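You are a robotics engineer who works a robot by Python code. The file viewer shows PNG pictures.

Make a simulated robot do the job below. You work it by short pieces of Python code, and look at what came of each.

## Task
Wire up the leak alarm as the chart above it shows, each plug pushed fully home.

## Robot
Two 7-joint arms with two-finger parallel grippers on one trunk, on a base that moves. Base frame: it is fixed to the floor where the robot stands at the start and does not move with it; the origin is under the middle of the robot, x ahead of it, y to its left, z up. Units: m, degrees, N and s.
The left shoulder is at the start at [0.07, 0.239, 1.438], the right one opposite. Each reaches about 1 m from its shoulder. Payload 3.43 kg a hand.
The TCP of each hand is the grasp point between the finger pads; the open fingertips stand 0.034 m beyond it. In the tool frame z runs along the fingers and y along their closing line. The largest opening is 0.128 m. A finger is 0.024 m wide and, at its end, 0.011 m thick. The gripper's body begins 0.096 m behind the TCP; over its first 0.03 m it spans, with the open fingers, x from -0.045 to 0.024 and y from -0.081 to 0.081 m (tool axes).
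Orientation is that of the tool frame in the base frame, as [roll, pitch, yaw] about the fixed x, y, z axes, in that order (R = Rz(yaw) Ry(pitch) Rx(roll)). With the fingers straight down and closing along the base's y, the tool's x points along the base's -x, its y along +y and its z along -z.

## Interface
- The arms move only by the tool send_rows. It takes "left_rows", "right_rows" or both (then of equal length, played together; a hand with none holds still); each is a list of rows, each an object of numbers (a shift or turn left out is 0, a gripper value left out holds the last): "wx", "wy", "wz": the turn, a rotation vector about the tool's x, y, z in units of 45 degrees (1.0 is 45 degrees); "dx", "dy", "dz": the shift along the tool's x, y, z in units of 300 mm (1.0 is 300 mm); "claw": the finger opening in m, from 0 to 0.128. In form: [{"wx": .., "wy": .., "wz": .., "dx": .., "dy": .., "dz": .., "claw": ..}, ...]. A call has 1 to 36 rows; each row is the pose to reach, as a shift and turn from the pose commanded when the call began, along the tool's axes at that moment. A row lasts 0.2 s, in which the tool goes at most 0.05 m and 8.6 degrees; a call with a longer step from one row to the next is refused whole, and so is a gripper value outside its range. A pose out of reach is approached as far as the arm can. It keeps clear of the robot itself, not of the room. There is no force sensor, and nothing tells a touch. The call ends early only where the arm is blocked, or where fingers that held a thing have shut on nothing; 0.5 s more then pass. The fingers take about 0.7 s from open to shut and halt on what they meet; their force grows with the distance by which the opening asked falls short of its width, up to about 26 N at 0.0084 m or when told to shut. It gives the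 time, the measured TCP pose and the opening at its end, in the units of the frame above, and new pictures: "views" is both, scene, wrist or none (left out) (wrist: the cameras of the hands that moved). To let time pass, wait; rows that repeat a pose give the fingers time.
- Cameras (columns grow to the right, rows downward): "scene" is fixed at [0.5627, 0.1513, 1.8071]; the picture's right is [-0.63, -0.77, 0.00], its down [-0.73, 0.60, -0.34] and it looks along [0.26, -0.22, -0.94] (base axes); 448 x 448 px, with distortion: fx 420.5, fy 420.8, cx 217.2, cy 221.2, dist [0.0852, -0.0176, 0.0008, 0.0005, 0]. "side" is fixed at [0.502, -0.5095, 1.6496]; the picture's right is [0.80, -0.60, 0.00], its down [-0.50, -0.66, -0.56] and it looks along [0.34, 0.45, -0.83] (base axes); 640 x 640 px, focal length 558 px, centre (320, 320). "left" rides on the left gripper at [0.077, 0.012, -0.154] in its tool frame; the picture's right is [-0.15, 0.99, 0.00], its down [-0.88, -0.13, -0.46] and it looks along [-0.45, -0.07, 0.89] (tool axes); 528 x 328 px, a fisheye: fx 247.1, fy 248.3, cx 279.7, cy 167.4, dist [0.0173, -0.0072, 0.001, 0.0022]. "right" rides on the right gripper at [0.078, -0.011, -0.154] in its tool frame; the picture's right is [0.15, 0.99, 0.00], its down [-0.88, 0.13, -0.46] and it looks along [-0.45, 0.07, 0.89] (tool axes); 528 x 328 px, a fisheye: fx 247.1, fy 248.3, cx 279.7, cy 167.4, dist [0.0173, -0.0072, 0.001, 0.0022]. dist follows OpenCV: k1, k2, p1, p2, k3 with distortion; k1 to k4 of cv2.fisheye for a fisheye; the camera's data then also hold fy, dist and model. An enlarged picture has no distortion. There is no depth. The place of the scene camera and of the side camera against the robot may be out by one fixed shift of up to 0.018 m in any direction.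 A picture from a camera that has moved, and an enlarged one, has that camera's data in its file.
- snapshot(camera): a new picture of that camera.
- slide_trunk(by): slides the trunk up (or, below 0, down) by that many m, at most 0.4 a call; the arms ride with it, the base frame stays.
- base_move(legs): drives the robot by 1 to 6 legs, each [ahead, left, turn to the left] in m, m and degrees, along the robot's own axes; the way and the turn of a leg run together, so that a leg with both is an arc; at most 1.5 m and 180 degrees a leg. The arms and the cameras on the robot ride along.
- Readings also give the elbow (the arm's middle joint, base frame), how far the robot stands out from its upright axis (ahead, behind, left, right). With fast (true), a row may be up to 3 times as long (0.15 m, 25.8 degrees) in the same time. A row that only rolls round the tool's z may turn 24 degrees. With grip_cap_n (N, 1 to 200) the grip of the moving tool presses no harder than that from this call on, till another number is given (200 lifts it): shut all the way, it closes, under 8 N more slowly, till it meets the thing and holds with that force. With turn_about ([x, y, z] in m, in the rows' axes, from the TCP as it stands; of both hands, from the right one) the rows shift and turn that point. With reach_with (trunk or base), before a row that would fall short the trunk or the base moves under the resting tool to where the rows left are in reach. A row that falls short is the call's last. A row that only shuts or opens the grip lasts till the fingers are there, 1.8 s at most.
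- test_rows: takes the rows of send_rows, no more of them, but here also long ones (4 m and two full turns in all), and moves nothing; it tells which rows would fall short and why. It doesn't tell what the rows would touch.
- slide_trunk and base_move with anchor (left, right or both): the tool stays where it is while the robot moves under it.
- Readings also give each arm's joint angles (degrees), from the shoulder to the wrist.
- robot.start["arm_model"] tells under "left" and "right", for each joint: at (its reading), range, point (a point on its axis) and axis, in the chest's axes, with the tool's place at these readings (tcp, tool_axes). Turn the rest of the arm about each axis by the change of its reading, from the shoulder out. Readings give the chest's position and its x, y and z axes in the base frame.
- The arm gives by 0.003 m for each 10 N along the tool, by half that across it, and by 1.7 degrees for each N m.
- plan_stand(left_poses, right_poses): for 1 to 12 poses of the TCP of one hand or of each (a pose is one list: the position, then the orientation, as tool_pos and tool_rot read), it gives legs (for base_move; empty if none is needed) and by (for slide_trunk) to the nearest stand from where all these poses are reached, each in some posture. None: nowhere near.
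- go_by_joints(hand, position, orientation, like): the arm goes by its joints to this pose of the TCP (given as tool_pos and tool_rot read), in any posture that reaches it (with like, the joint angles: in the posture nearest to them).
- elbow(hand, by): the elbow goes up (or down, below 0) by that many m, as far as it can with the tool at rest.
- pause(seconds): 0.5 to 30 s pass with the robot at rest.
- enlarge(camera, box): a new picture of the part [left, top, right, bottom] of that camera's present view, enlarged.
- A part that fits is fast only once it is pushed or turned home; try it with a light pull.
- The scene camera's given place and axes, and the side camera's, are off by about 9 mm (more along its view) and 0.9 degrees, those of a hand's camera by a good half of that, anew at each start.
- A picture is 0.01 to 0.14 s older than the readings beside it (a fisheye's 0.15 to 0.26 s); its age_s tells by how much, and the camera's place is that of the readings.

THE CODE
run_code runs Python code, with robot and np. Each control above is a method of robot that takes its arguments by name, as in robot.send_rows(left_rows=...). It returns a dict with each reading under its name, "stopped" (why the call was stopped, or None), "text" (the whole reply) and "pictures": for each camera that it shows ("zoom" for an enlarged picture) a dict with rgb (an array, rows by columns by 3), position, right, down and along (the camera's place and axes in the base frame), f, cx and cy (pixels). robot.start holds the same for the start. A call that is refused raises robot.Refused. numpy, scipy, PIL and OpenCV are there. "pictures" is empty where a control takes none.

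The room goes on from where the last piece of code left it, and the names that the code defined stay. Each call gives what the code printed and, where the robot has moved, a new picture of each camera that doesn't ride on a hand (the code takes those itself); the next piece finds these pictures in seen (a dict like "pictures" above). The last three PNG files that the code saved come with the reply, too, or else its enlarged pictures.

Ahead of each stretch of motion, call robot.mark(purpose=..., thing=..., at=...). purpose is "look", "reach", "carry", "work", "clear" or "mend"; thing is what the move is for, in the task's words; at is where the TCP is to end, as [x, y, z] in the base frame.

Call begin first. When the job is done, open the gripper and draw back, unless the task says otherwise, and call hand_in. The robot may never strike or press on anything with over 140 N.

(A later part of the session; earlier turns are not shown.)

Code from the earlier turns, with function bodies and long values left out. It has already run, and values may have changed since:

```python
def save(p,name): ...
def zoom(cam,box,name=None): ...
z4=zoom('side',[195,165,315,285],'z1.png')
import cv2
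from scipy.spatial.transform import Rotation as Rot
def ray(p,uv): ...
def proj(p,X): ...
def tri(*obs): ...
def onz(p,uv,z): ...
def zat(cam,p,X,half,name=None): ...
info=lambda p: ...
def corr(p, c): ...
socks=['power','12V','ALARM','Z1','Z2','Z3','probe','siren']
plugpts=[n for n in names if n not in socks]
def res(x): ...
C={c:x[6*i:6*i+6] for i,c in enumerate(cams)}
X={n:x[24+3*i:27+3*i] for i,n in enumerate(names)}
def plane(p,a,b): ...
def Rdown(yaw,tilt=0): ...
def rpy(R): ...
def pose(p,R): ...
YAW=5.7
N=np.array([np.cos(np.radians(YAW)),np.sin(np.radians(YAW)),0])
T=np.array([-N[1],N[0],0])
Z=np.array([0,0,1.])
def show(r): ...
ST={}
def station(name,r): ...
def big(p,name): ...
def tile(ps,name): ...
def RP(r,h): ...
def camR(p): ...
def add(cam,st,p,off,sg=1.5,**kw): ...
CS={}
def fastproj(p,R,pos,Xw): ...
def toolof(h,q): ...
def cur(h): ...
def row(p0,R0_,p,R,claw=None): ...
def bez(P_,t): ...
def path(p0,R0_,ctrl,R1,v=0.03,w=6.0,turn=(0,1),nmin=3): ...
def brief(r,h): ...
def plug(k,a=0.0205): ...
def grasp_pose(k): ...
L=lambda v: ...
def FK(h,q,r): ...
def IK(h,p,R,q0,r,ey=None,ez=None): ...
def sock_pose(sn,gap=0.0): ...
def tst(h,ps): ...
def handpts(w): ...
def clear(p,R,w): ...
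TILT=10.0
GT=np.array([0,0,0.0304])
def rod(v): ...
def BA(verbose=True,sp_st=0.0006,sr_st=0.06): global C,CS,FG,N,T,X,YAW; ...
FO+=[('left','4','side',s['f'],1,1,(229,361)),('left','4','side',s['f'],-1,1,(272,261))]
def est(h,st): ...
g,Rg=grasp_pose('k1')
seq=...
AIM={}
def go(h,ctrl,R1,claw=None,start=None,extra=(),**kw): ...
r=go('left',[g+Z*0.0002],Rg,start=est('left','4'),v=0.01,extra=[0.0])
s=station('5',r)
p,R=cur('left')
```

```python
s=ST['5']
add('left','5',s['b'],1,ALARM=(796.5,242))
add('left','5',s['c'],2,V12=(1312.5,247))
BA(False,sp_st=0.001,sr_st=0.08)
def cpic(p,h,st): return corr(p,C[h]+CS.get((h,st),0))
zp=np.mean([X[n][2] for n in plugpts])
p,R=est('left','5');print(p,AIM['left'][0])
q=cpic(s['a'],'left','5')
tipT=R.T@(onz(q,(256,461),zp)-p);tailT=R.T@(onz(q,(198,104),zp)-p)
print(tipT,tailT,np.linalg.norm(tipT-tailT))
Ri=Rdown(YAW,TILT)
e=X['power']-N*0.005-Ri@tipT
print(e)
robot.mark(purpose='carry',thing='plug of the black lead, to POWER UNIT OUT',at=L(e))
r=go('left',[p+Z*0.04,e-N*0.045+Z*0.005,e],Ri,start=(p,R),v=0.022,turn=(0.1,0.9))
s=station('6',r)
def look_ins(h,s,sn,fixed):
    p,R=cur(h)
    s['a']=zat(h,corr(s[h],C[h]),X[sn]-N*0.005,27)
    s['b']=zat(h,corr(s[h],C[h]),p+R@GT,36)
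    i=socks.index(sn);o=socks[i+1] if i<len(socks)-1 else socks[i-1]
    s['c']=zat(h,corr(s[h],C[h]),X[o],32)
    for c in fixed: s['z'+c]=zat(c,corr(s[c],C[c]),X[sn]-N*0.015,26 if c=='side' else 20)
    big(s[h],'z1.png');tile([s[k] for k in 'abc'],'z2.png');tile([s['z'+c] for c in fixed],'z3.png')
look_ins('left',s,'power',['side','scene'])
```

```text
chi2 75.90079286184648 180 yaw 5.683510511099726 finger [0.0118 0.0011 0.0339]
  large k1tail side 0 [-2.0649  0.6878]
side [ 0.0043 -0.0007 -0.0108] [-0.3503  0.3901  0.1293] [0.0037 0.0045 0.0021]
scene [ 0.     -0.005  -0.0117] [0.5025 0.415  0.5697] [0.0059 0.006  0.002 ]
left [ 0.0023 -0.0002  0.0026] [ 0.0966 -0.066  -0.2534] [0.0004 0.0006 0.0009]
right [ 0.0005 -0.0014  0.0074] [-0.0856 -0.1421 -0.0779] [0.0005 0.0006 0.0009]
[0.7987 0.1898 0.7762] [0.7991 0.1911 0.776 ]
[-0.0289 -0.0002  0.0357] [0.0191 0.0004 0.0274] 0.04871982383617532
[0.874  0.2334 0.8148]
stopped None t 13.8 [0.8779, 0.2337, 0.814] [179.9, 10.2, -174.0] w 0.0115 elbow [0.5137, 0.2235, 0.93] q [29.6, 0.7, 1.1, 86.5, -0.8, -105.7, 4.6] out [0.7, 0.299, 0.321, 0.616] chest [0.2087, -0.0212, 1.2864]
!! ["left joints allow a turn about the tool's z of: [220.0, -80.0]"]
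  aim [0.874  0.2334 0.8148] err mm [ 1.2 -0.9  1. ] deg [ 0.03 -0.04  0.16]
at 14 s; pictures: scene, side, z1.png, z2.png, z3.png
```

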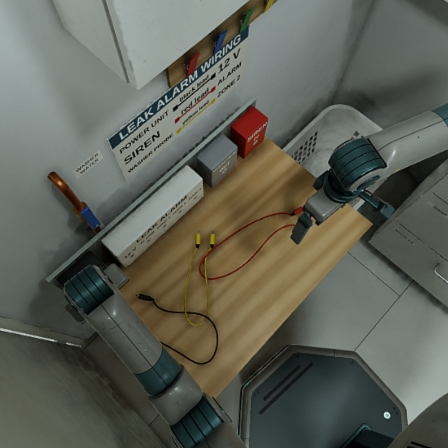

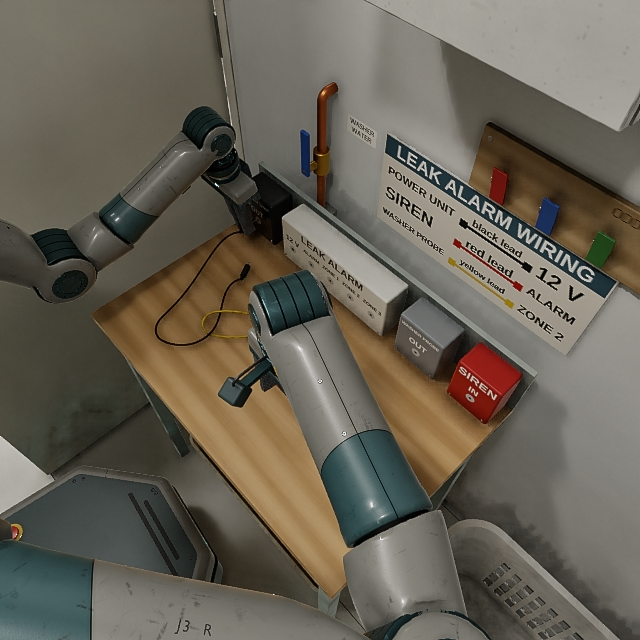

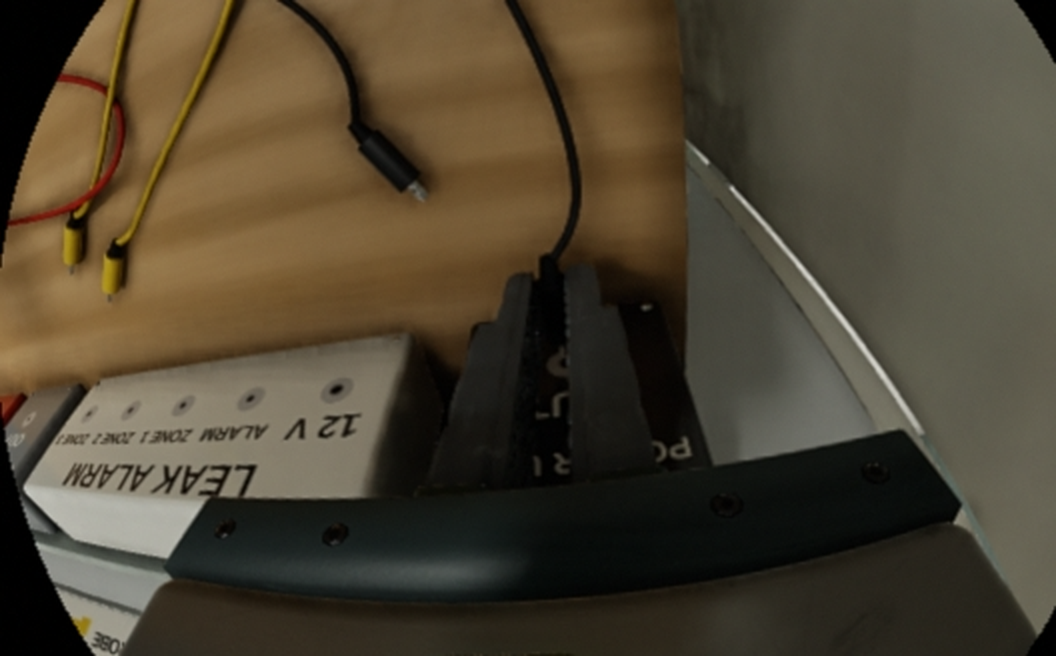

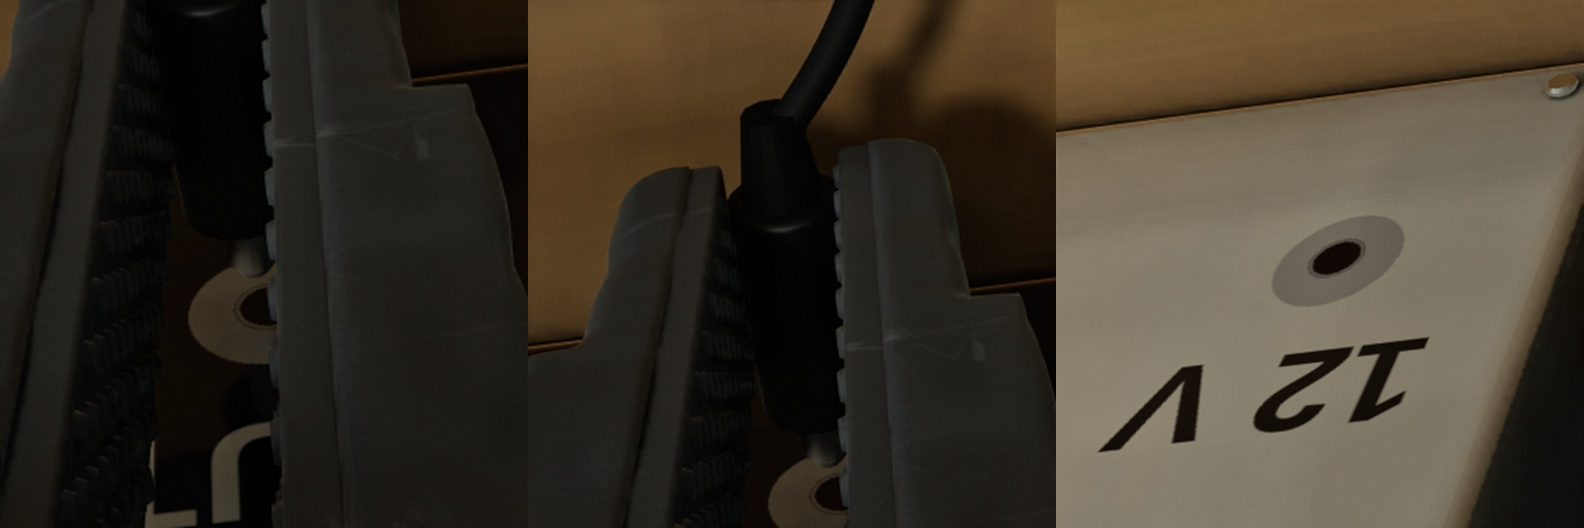

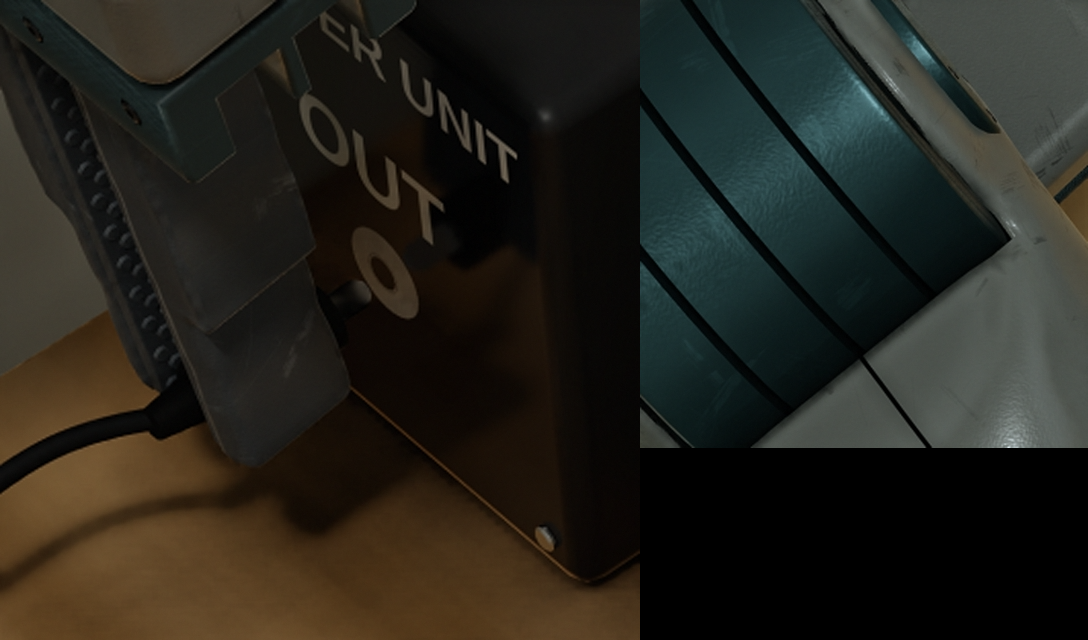

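```python
PROF={'k':[(-0.038,0.0034),(-0.028,0.0066),(0,0.0066),(0,0.00275),(0.007,0.00275),(0.0095,0.0014)],
      'j':[(-0.038,0.0034),(-0.028,0.0066),(0,0.0066),(0,0.00175),(0.012,0.00175),(0.014,0.0008)]}
def circ(c,d,rad,n=28):
    u=np.cross(d,Z);u/=np.linalg.norm(u);v=np.cross(u,d);t=np.linspace(0,2*np.pi,n,endpoint=False)
    return c+rad*(np.outer(np.cos(t),u)+np.outer(np.sin(t),v))
def crop(p,cen,half=66,k=4,gain=None,marks=()):
    x0,y0=int(cen[0]-half),int(cen[1]-half)
    M=np.array([[k,0,-k*x0],[0,k,-k*y0]],float)
    im=cv2.warpAffine(p['rgb'],M,(2*half*k,2*half*k),flags=cv2.INTER_CUBIC).astype(float)
    top=np.percentile(im,99.5) if gain is None else 255/gain
    im=np.ascontiguousarray((255*np.clip(im/top,0,1)**0.7).astype(np.uint8))
    for pts,col in marks:
        for u,v in np.atleast_2d(proj(p,pts)): cv2.circle(im,(int(round((u-x0)*k)),int(round((v-y0)*k))),1,col,-1)
    print('crop origin',x0,y0,'scale',k)
    return {'rgb':im}
def plugmarks(front,d,kind): return [(circ(front+d*a,d,rad),(0,255,0)) for a,rad in PROF[kind]]
def sockmarks(sn): return [(circ(X[sn],N,0.009,40),(255,0,255)),(circ(X[sn],N,0.0031 if sn in('power','12V') else 0.0021,16),(255,0,255))]
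s=ST['6']
add('left','6',s['c'],2,V12=(1338,261))
BA(False,sp_st=0.001,sr_st=0.08)
p,R=est('left','6');tip=p+R@tipT
NTZ=lambda v:np.array([v@N,v@T,v[2]])*1000
print(NTZ(tip-X['power']))
qa=cpic(s['a'],'left','6');qs=cpic(s['zside'],'side','6')
m=plugmarks(tip-N*0.0105,N,'k')+sockmarks('power')
tile([crop(qa,(250,300)),crop(qa,(250,300),marks=m)],'z1.png')
tile([crop(qs,(370,285)),crop(qs,(370,285),marks=m)],'z2.png')
```

```text
chi2 78.04396570072286 182 yaw 5.677186885298127 finger [0.0118 0.0011 0.0338]
  large k1tail side 0 [-2.0624  0.6836]
side [ 0.0041 -0.0007 -0.0109] [-0.3387  0.4085  0.1267] [0.0037 0.0045 0.0021]
scene [ 0.0001 -0.0052 -0.0118] [0.508  0.4094 0.5809] [0.0059 0.006  0.002 ]
left [ 0.0023 -0.0004  0.0026] [ 0.0541 -0.0781 -0.2482] [0.0004 0.0006 0.0009]
right [ 0.0005 -0.0015  0.0073] [-0.1185 -0.1478 -0.0776] [0.0005 0.0006 0.0009]
[-4.7738 -0.3672 -0.3449]
crop origin 184 234 scale 4
crop origin 184 234 scale 4
crop origin 304 219 scale 4
crop origin 304 219 scale 4
at 14 s; pictures: z1.png, z2.png
```

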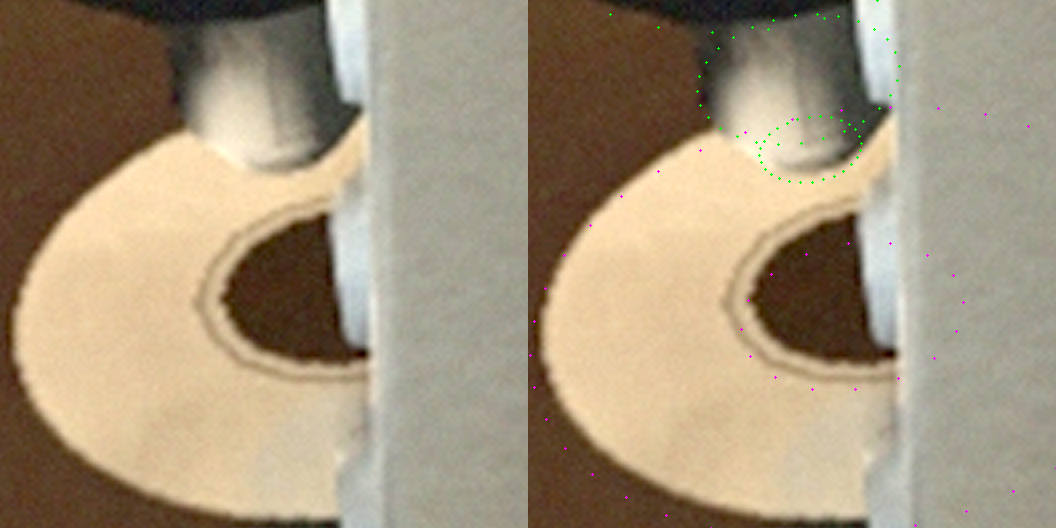

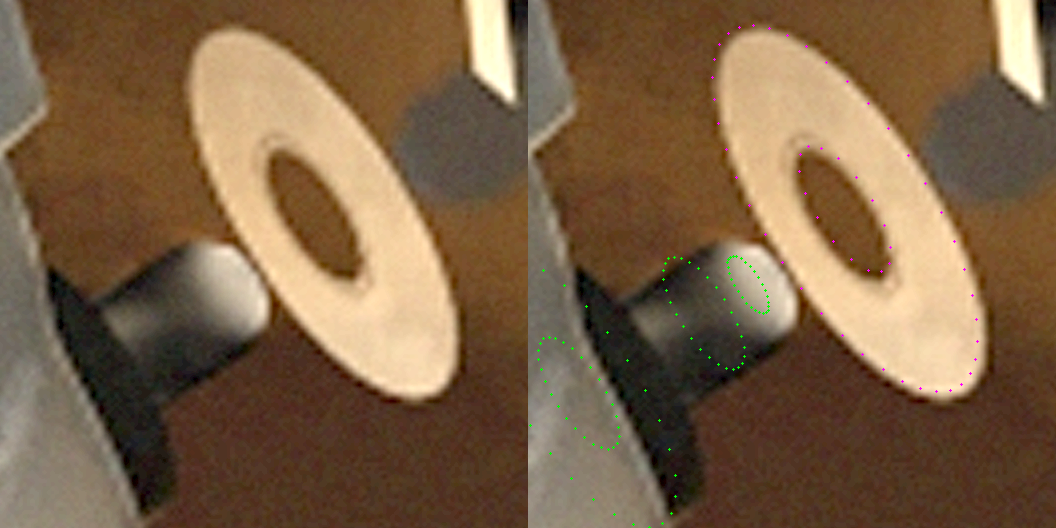

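```python
U=lambda o,uv,k=4:(o[0]+uv[0]/k,o[1]+uv[1]/k)
A,ea=tri((qa,U((184,234),(270,76))),(qs,U((304,219),(210,298))))
B,eb=tri((qa,U((184,234),(330,289))),(qs,U((304,219),(316,213))))
B2,eb2=tri((qa,U((184,234),(332,306))),(qs,U((304,219),(325,214))))
print(NTZ(A-B),NTZ(A-B2),ea,eb,eb2,NTZ(B-X['power']),NTZ(B2-X['power']))
qb=cpic(s['b'],'left','6')
Tl,et=tri((qb,(771-528,113)),(qs,(152,424)))
print(NTZ(A-Tl),et,R.T@(A-p),R.T@(Tl-p))
```

```text
[-6.7563 -0.6043 -0.5945] [-7.2735 -0.5335 -0.4558] [0.0006 0.0006] [0.0002 0.0002] [0. 0.] [ 0.0113  0.2817 -0.7706] [ 0.5285  0.2109 -0.9093]
[45.2827 -0.311   0.1703] [0.0007 0.0007] [-0.0268 -0.0001  0.0364] [0.0178 0.0003 0.0287]
at 14 s; pictures: none, as the robot has not moved
```

```python
def push(h,dT,dZ,lead,total,step=0.003,hold=1):
    p0,R0_=AIM[h];off=T*dT+Z*dZ
    n=max(1,int(np.ceil(abs(total-lead)/step)))
    ps=([p0+off+N*lead*0.5,p0+off+N*lead] if lead else [])+[p0+off+N*(lead+(total-lead)*i/n) for i in range(1,n+1)]
    ps+=[ps[-1]]*hold
    r=robot.send_rows(**{h+'_rows':[row(p0,R0_,p,R0_) for p in ps]});brief(r,h)
    AIM[h]=(ps[-1],R0_);print('  aim',ps[-1],'err NTZ',NTZ(cur(h)[0]-ps[-1]).round(1),NTZ(np.array(r[h+'_tool_pos'])-ps[-1]).round(1))
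    return r
AIM['left']=est('left','6')
robot.mark(purpose='work',thing='push the black plug home in POWER UNIT OUT',at=L(AIM['left'][0]+N*0.014))
r=push('left',0.00055,0.0005,0.003,0.0165)
s=station('7',r);look_ins('left',s,'power',['side'])
qa=cpic(s['a'],'left','7');qs=cpic(s['zside'],'side','7')
tile([crop(qa,(250,280),88,3),crop(qs,(370,285),88,3)],'z1.png')
```

```text
stopped None t 15.6 [0.8901, 0.2357, 0.8162] [179.9, 9.5, -174.1] w 0.0116 elbow [0.5281, 0.2267, 0.9423] q [31.9, 0.8, 1.2, 82.6, -0.7, -104.8, 4.5] out [0.715, 0.299, 0.323, 0.615] chest [0.2073, -0.0209, 1.2882]
!! ["left joints allow a turn about the tool's z of: [220.0, -90.0]"]
  aim [0.8908 0.235  0.8153] err NTZ [-0.8  0.1  0. ] [-0.6  0.8  0.9]
crop origin 162 192 scale 3
crop origin 282 197 scale 3
at 16 s; pictures: scene, side, z2.png, z3.png, z1.png
```

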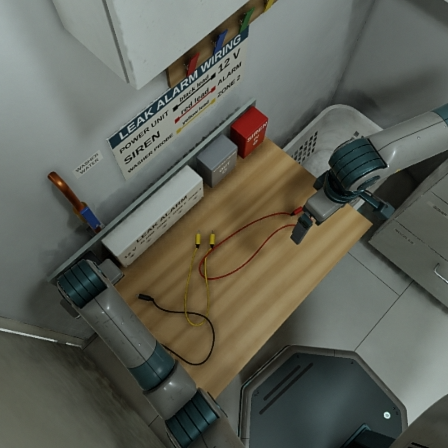

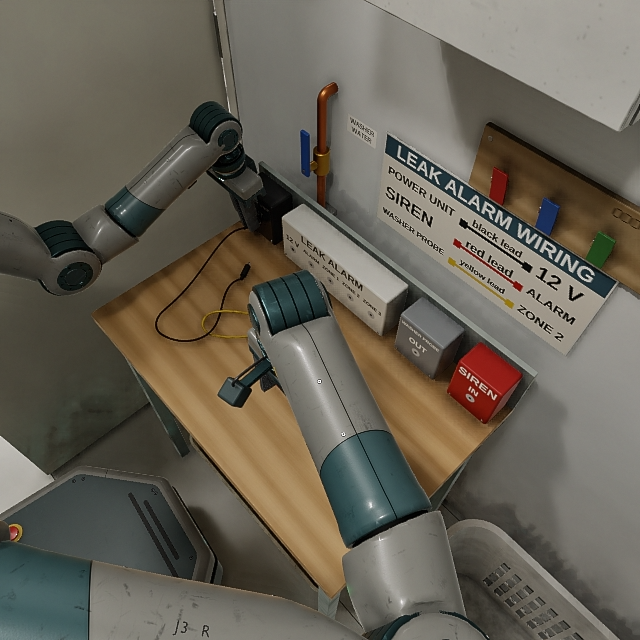

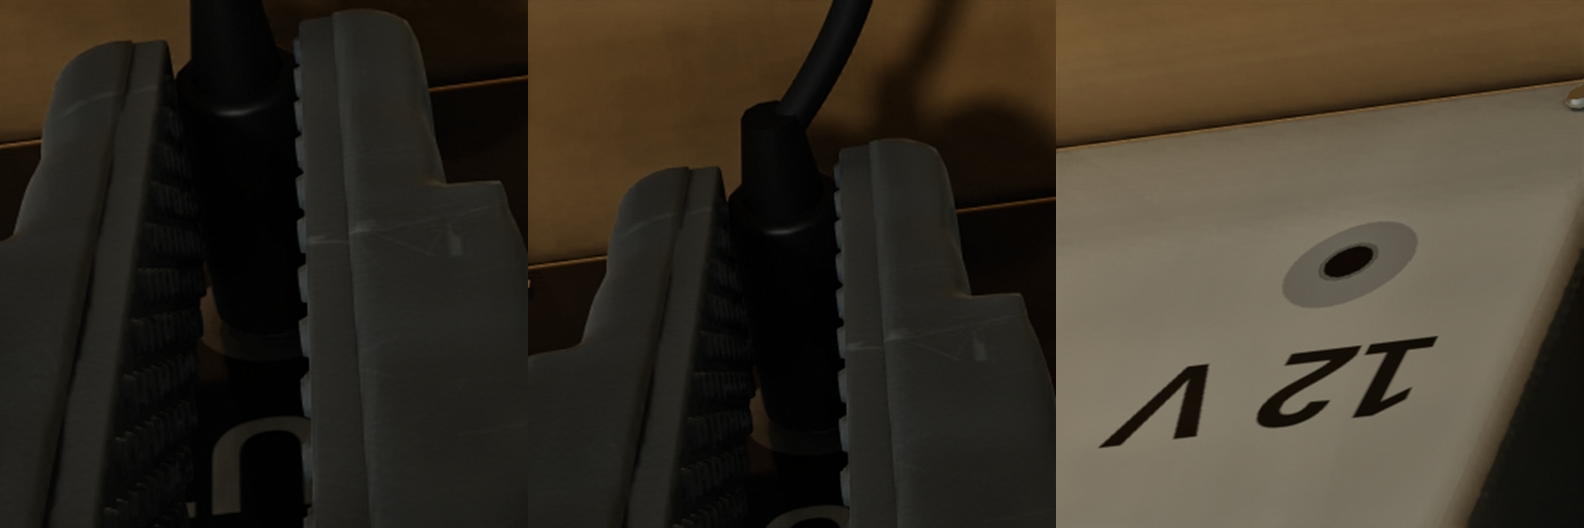

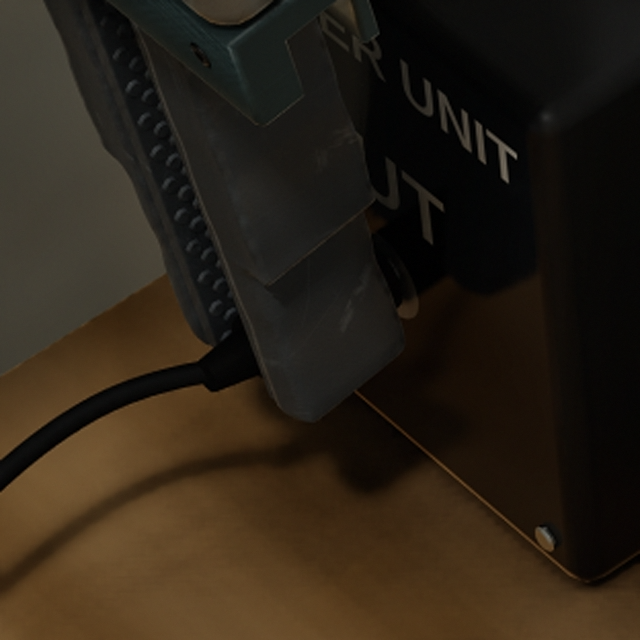

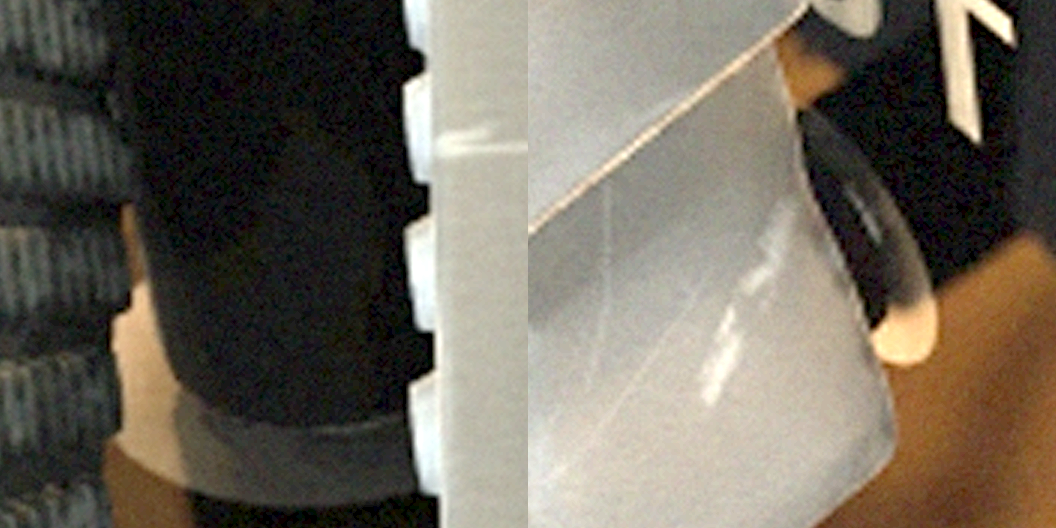

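```python
qa7,qs7=qa,qs
r=push('left',0,0,0,0.003,step=0.0015,hold=0)
s=station('8',r);look_ins('left',s,'power',['side'])
qa=cpic(s['a'],'left','8');qs=cpic(s['zside'],'side','8')
tile([crop(qa,(250,280),88,3),crop(qs,(370,285),88,3)],'z1.png')
def shift(pa,pb,box):
    x0,y0,x1,y1=box
    A=cv2.GaussianBlur(pa['rgb'].astype(np.float32),(0,0),1);B=cv2.GaussianBlur(pb['rgb'].astype(np.float32),(0,0),1)
    m=cv2.matchTemplate(B,A[y0:y1,x0:x1],cv2.TM_CCOEFF_NORMED);j,i=np.unravel_index(m.argmax(),m.shape)
    sub=lambda a,b,c:0.5*(a-c)/(a-2*b+c)
    return np.array([i+sub(*m[j,i-1:i+2])-x0,j+sub(*m[j-1:j+2,i])-y0]),m.max()
print('finger',shift(qs7,qs,(250,330,345,430)),'tail',shift(qs7,qs,(190,350,240,400)),'per mm',proj(qs,X['power']+N*0.001)-proj(qs,X['power']))
print('in hand',shift(ST['7']['b'],s['b'],(200,90,260,170)),shift(ST['7']['b'],s['b'],(320,120,440,200)))
```

```text
stopped None t 16.2 [0.8913, 0.235, 0.816] [179.9, 9.5, -174.1] w 0.0116 elbow [0.5302, 0.2246, 0.9409] q [32.1, 0.9, 1.2, 82.1, -0.7, -104.6, 4.5] out [0.716, 0.299, 0.323, 0.616] chest [0.2069, -0.0205, 1.2875]
!! ["left joints allow a turn about the tool's z of: [220.0, -90.0]"]
  aim [0.8938 0.2353 0.8153] err NTZ [-3.5 -1.   0.4] [-2.5 -0.1  0.7]
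crop origin 162 192 scale 3
crop origin 282 197 scale 3
finger (array([ 4.9616, -2.7641]), np.float32(0.989286)) tail (array([ 5.4853, -2.6031]), np.float32(0.9955834)) per mm [ 4.435 -2.83 ]
in hand (array([-0.2692, -0.2785]), np.float32(0.98335797)) (array([-0.3664, -0.5167]), np.float32(0.9859104))
at 16 s; pictures: scene, side, z2.png, z3.png, z1.png
```

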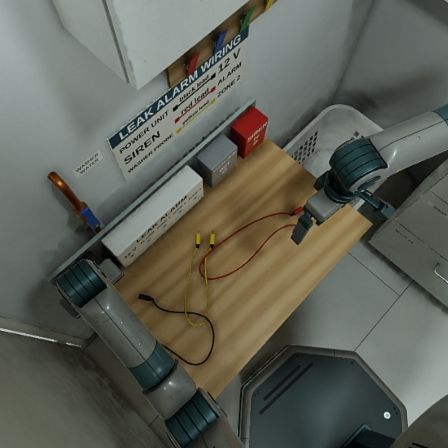

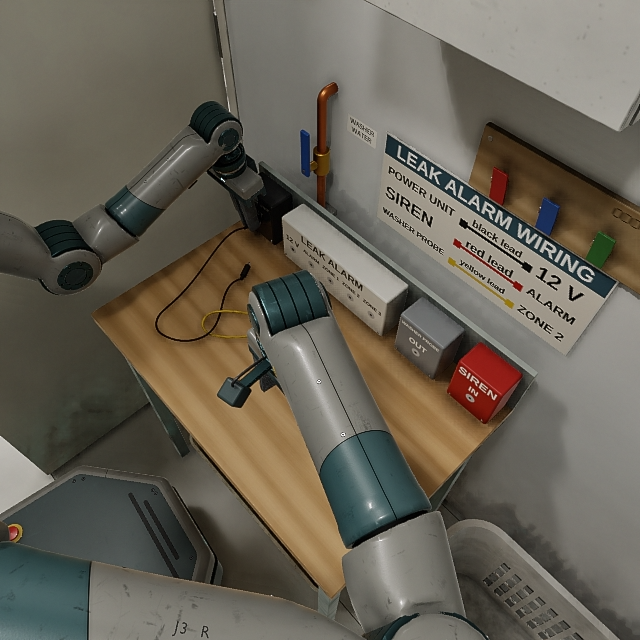

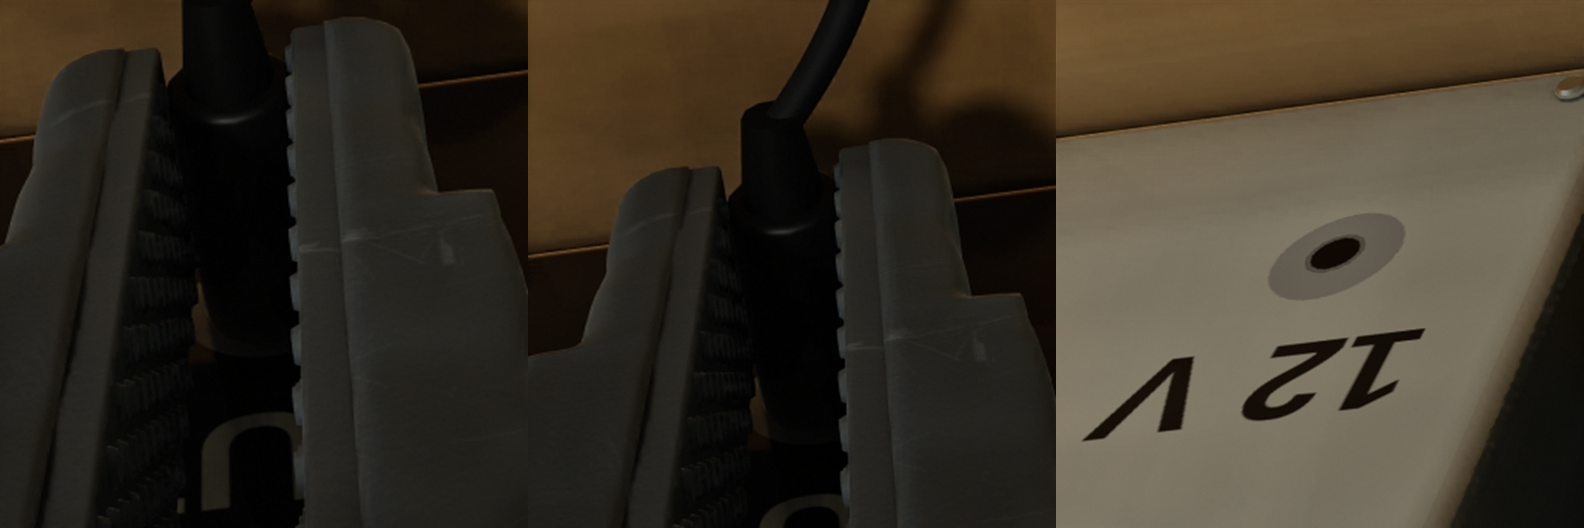

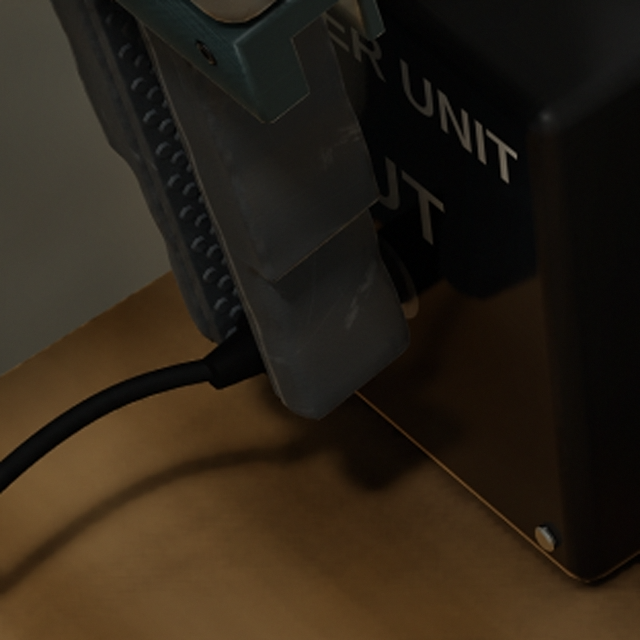

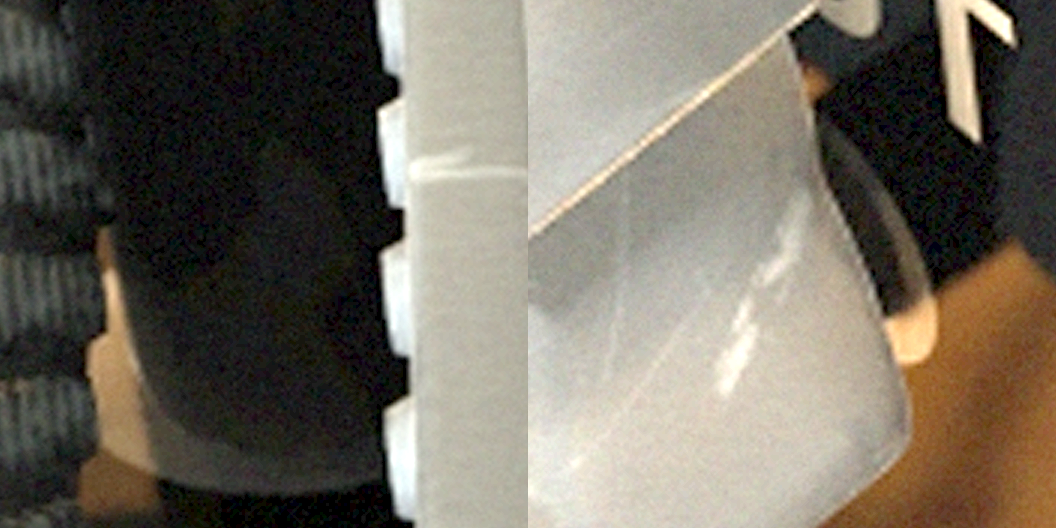

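```python
qs6=cpic(ST['6']['zside'],'side','6')
print(shift(qs6,qs,(200,270,310,360)),shift(qs6,qs,(215,400,300,475)),shift(qs6,qs,(135,400,185,445)))
print([proj(qs,X['power']+v*0.001)-proj(qs,X['power']) for v in(N,T,Z)])
add('left','7',ST['7']['c'],2,V12=(1350,265));add('left','8',ST['8']['c'],2,V12=(1336.5,256.5))
add('left','6',ST['6']['a'],0,power=U((184,234),(332,306)))
BA(False,sp_st=0.001,sr_st=0.08)
for st in '678':
    p,R=est('left',st);print(st,NTZ(p+R@GT-X['power']),NTZ(p-X['power']),rpy(R))
```

```text
(array([ 63.5832, -50.3633]), np.float32(0.96719116)) (array([ 60.2207, -46.8921]), np.float32(0.9126772)) (array([ 59.4103, -49.9957]), np.float32(0.9923829))
[array([ 4.435, -2.83 ]), array([-3.645, -3.066]), array([-0.5001, -4.0594])]
chi2 80.7357546899134 188 yaw 5.68587187071644 finger [0.0118 0.0011 0.0338]
  large k1tail side 0 [-2.0443  0.6835]
side [ 0.0042 -0.0009 -0.0111] [-0.3374  0.4073  0.1224] [0.0037 0.0045 0.0021]
scene [ 0.     -0.0052 -0.0121] [0.5088 0.4042 0.5788] [0.0059 0.006  0.002 ]
left [ 0.0023 -0.0005  0.0026] [ 0.0347 -0.0737 -0.2471] [0.0004 0.0006 0.0009]
right [ 0.0005 -0.0016  0.0073] [-0.1383 -0.1458 -0.0842] [0.0005 0.0006 0.0009]
6 [-33.7967  -0.5475  -0.2628] [-39.0845  -0.5876  29.6738] [ 179.948    10.0173 -174.1783]
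7 [-19.8227  -0.67     0.2081] [-24.7585  -0.7148  30.2047] [ 179.9404    9.3443 -174.1614]
8 [-18.6163  -0.4994   0.3622] [-23.5647  -0.5243  30.3567] [ 179.9945    9.3683 -174.0592]
at 16 s; pictures: none, as the robot has not moved
```

```python
qa8,qs8=qa,qs
robot.mark(purpose='work',thing='light pull on the black plug in POWER UNIT OUT',at=L(AIM['left'][0]-N*0.005))
r=push('left',0,0,0,-0.005,step=0.002,hold=0)
s=station('9',r);look_ins('left',s,'power',['side'])
qa=cpic(s['a'],'left','9');qs=cpic(s['zside'],'side','9')
tile([crop(qa,(250,280),88,3),crop(qs,(370,285),88,3)],'z1.png')
print('finger',shift(qs8,qs,(250,330,345,430)),'tail',shift(qs8,qs,(195,350,245,400)),'body',shift(qs8,qs,(180,20,300,130)))
print('in hand',shift(ST['8']['b'],s['b'],(200,90,260,170)),shift(ST['8']['b'],s['b'],(320,120,440,200)))
```

```text
stopped None t 17.2 [0.8911, 0.2351, 0.8158] [-180.0, 9.9, -174.3] w 0.0116 elbow [0.5291, 0.2245, 0.9411] q [31.6, 0.9, 1.2, 83.0, -0.6, -104.6, 4.4] out [0.715, 0.299, 0.324, 0.616] chest [0.2078, -0.0208, 1.2866]
!! ["left joints allow a turn about the tool's z of: [220.0, -90.0]"]
  aim [0.8888 0.2348 0.8153] err NTZ [1.2 0.4 0.4] [2.3 0.1 0.5]
crop origin 162 192 scale 3
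crop origin 282 197 scale 3
finger (array([-0.0889,  0.7335]), np.float32(0.99500066)) tail (array([-0.0016,  0.9681]), np.float32(0.9986853)) body (array([-5.7671,  2.995 ]), np.float32(0.9515471))
in hand (array([-0.2885, -0.194 ]), np.float32(0.99858)) (array([-0.2744, -0.5246]), np.float32(0.99267995))
at 17 s; pictures: scene, side, z2.png, z3.png, z1.png
```

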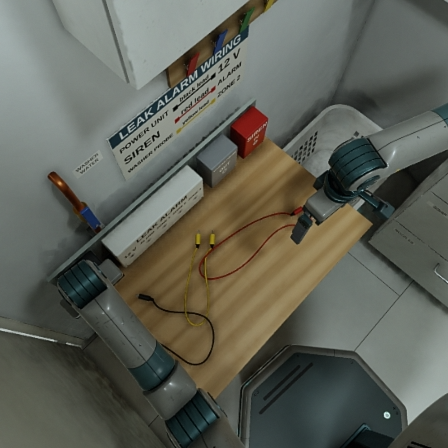

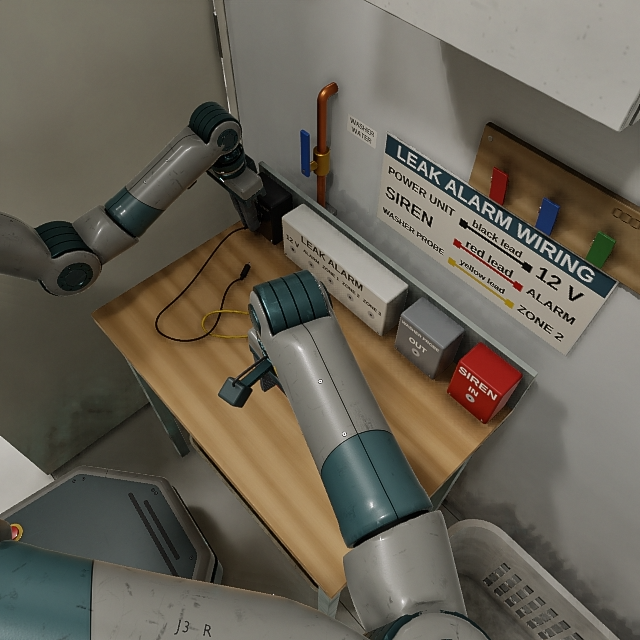

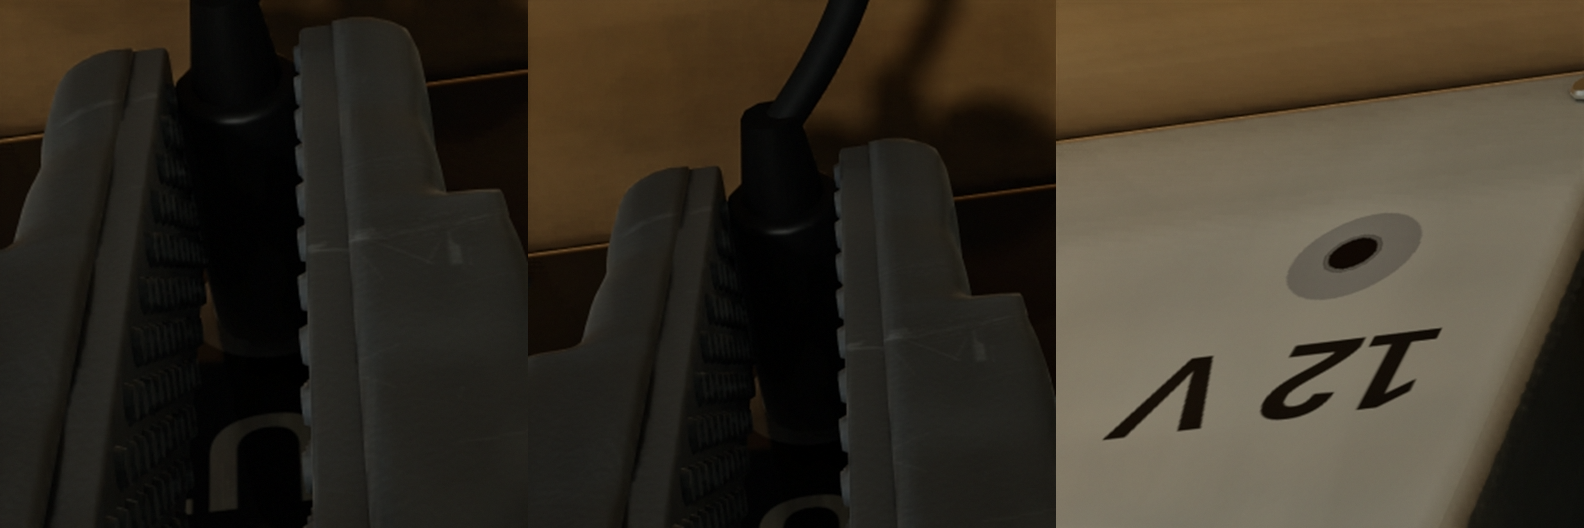

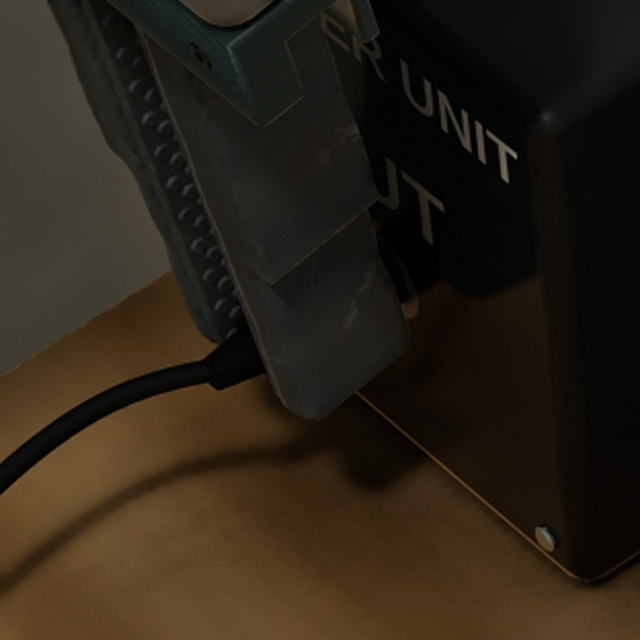

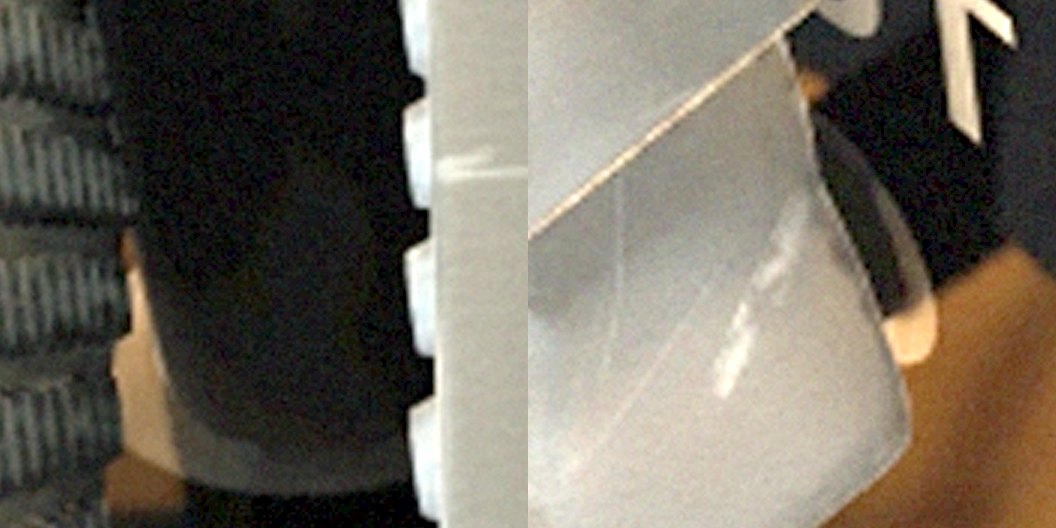

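```python
zz=zoom('side',[195,165,315,285]);print('k2 moved',shift(z4,zz,(240,515,305,615)))
g,Rg=grasp_pose('k2')
def release_go(h,ctrl,R1,open_=0.03,**kw):
    p0,R0_=AIM[h]
    rows=[row(p0,R0_,p0,R0_,open_)]+[row(p0,R0_,p,R,open_) for p,R in path(p0,R0_,ctrl,R1,**kw)]
    t=robot.test_rows(**{h+'_rows':rows})['text']
    if 'every row is in reach' not in t: raise Exception(t)
    r=robot.send_rows(**{h+'_rows':rows});brief(r,h)
    AIM[h]=(np.array(ctrl[-1]),R1)
    p,R=cur(h);print('  aim',np.array(ctrl[-1]),'err mm',((p-ctrl[-1])*1000).round(1),'deg',np.degrees(Rot.from_matrix(R@R1.T).as_rotvec()).round(2))
    return r
def letgo(h,thing,open_=0.03):
    robot.mark(purpose='clear',thing=thing,at=L(AIM[h][0]))
    r=robot.send_rows(**{h+'_rows':[{'claw':open_}]});print('open',r[h+'_gripper_width'],r['stopped'])
letgo('left','black plug in POWER UNIT OUT')
p0=AIM['left'][0]
robot.mark(purpose='reach',thing='other plug of the black lead',at=L(g))
r=go('left',[p0+Z*0.055-N*0.012,g+Z*0.09,g+Z*0.024],Rg,v=0.025,turn=(0.2,0.95))
s=station('10',r)
def look_pick(h,s,k,refs,fixed):
    q=corr(s[h],C[h])
    s['a']=zat(h,q,plug(k)[0],36)
    s['b']=zat(h,q,X[refs[0]],32);s['c']=zat(h,q,X[refs[1]],32)
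    p,R=cur(h)
    for c,W in fixed: s['z'+c]=zat(c,corr(s[c],C[c]),W,26 if c=='side' else 20)
    big(s[h],'z1.png');tile([s[k] for k in 'abc'],'z2.png');tile([s['z'+c] for c,W in fixed],'z3.png')
    print('predicted',proj(corr(s['a'],C[h]),[X[k+'tip'],X[k+'tail']]).round(),proj(corr(s['b'],C[h]),X[refs[0]]).round(),proj(corr(s['c'],C[h]),X[refs[1]]).round())
look_pick('left',s,'k2',['12V','ALARM'],[('side',X['power']-N*0.015),('scene',X['power']-N*0.015)])
```

```text
k2 moved (array([ 0.112 , -0.5689]), np.float32(0.9969294))
open 0.0296 None
stopped None t 20.4 [0.8239, 0.16, 0.8026] [180.0, 10.3, -143.8] w 0.0296 elbow [0.4685, 0.134, 0.9138] q [23.4, -11.2, 0.7, 93.3, -17.9, -107.8, 32.5] out [0.664, 0.299, 0.308, 0.616] chest [0.2076, -0.0211, 1.2866]
!! ["left joints allow a turn about the tool's z of: [270.0, 0.0]"]
  aim [0.8223 0.1594 0.8002] err mm [ 1.2 -0.1  1.4] deg [ 0.22 -0.08  0.14]
predicted [[296. 446.]
 [242. 120.]] [285. 248.] [295. 249.]
at 20 s; pictures: scene, side, z1.png, z2.png, z3.png
```

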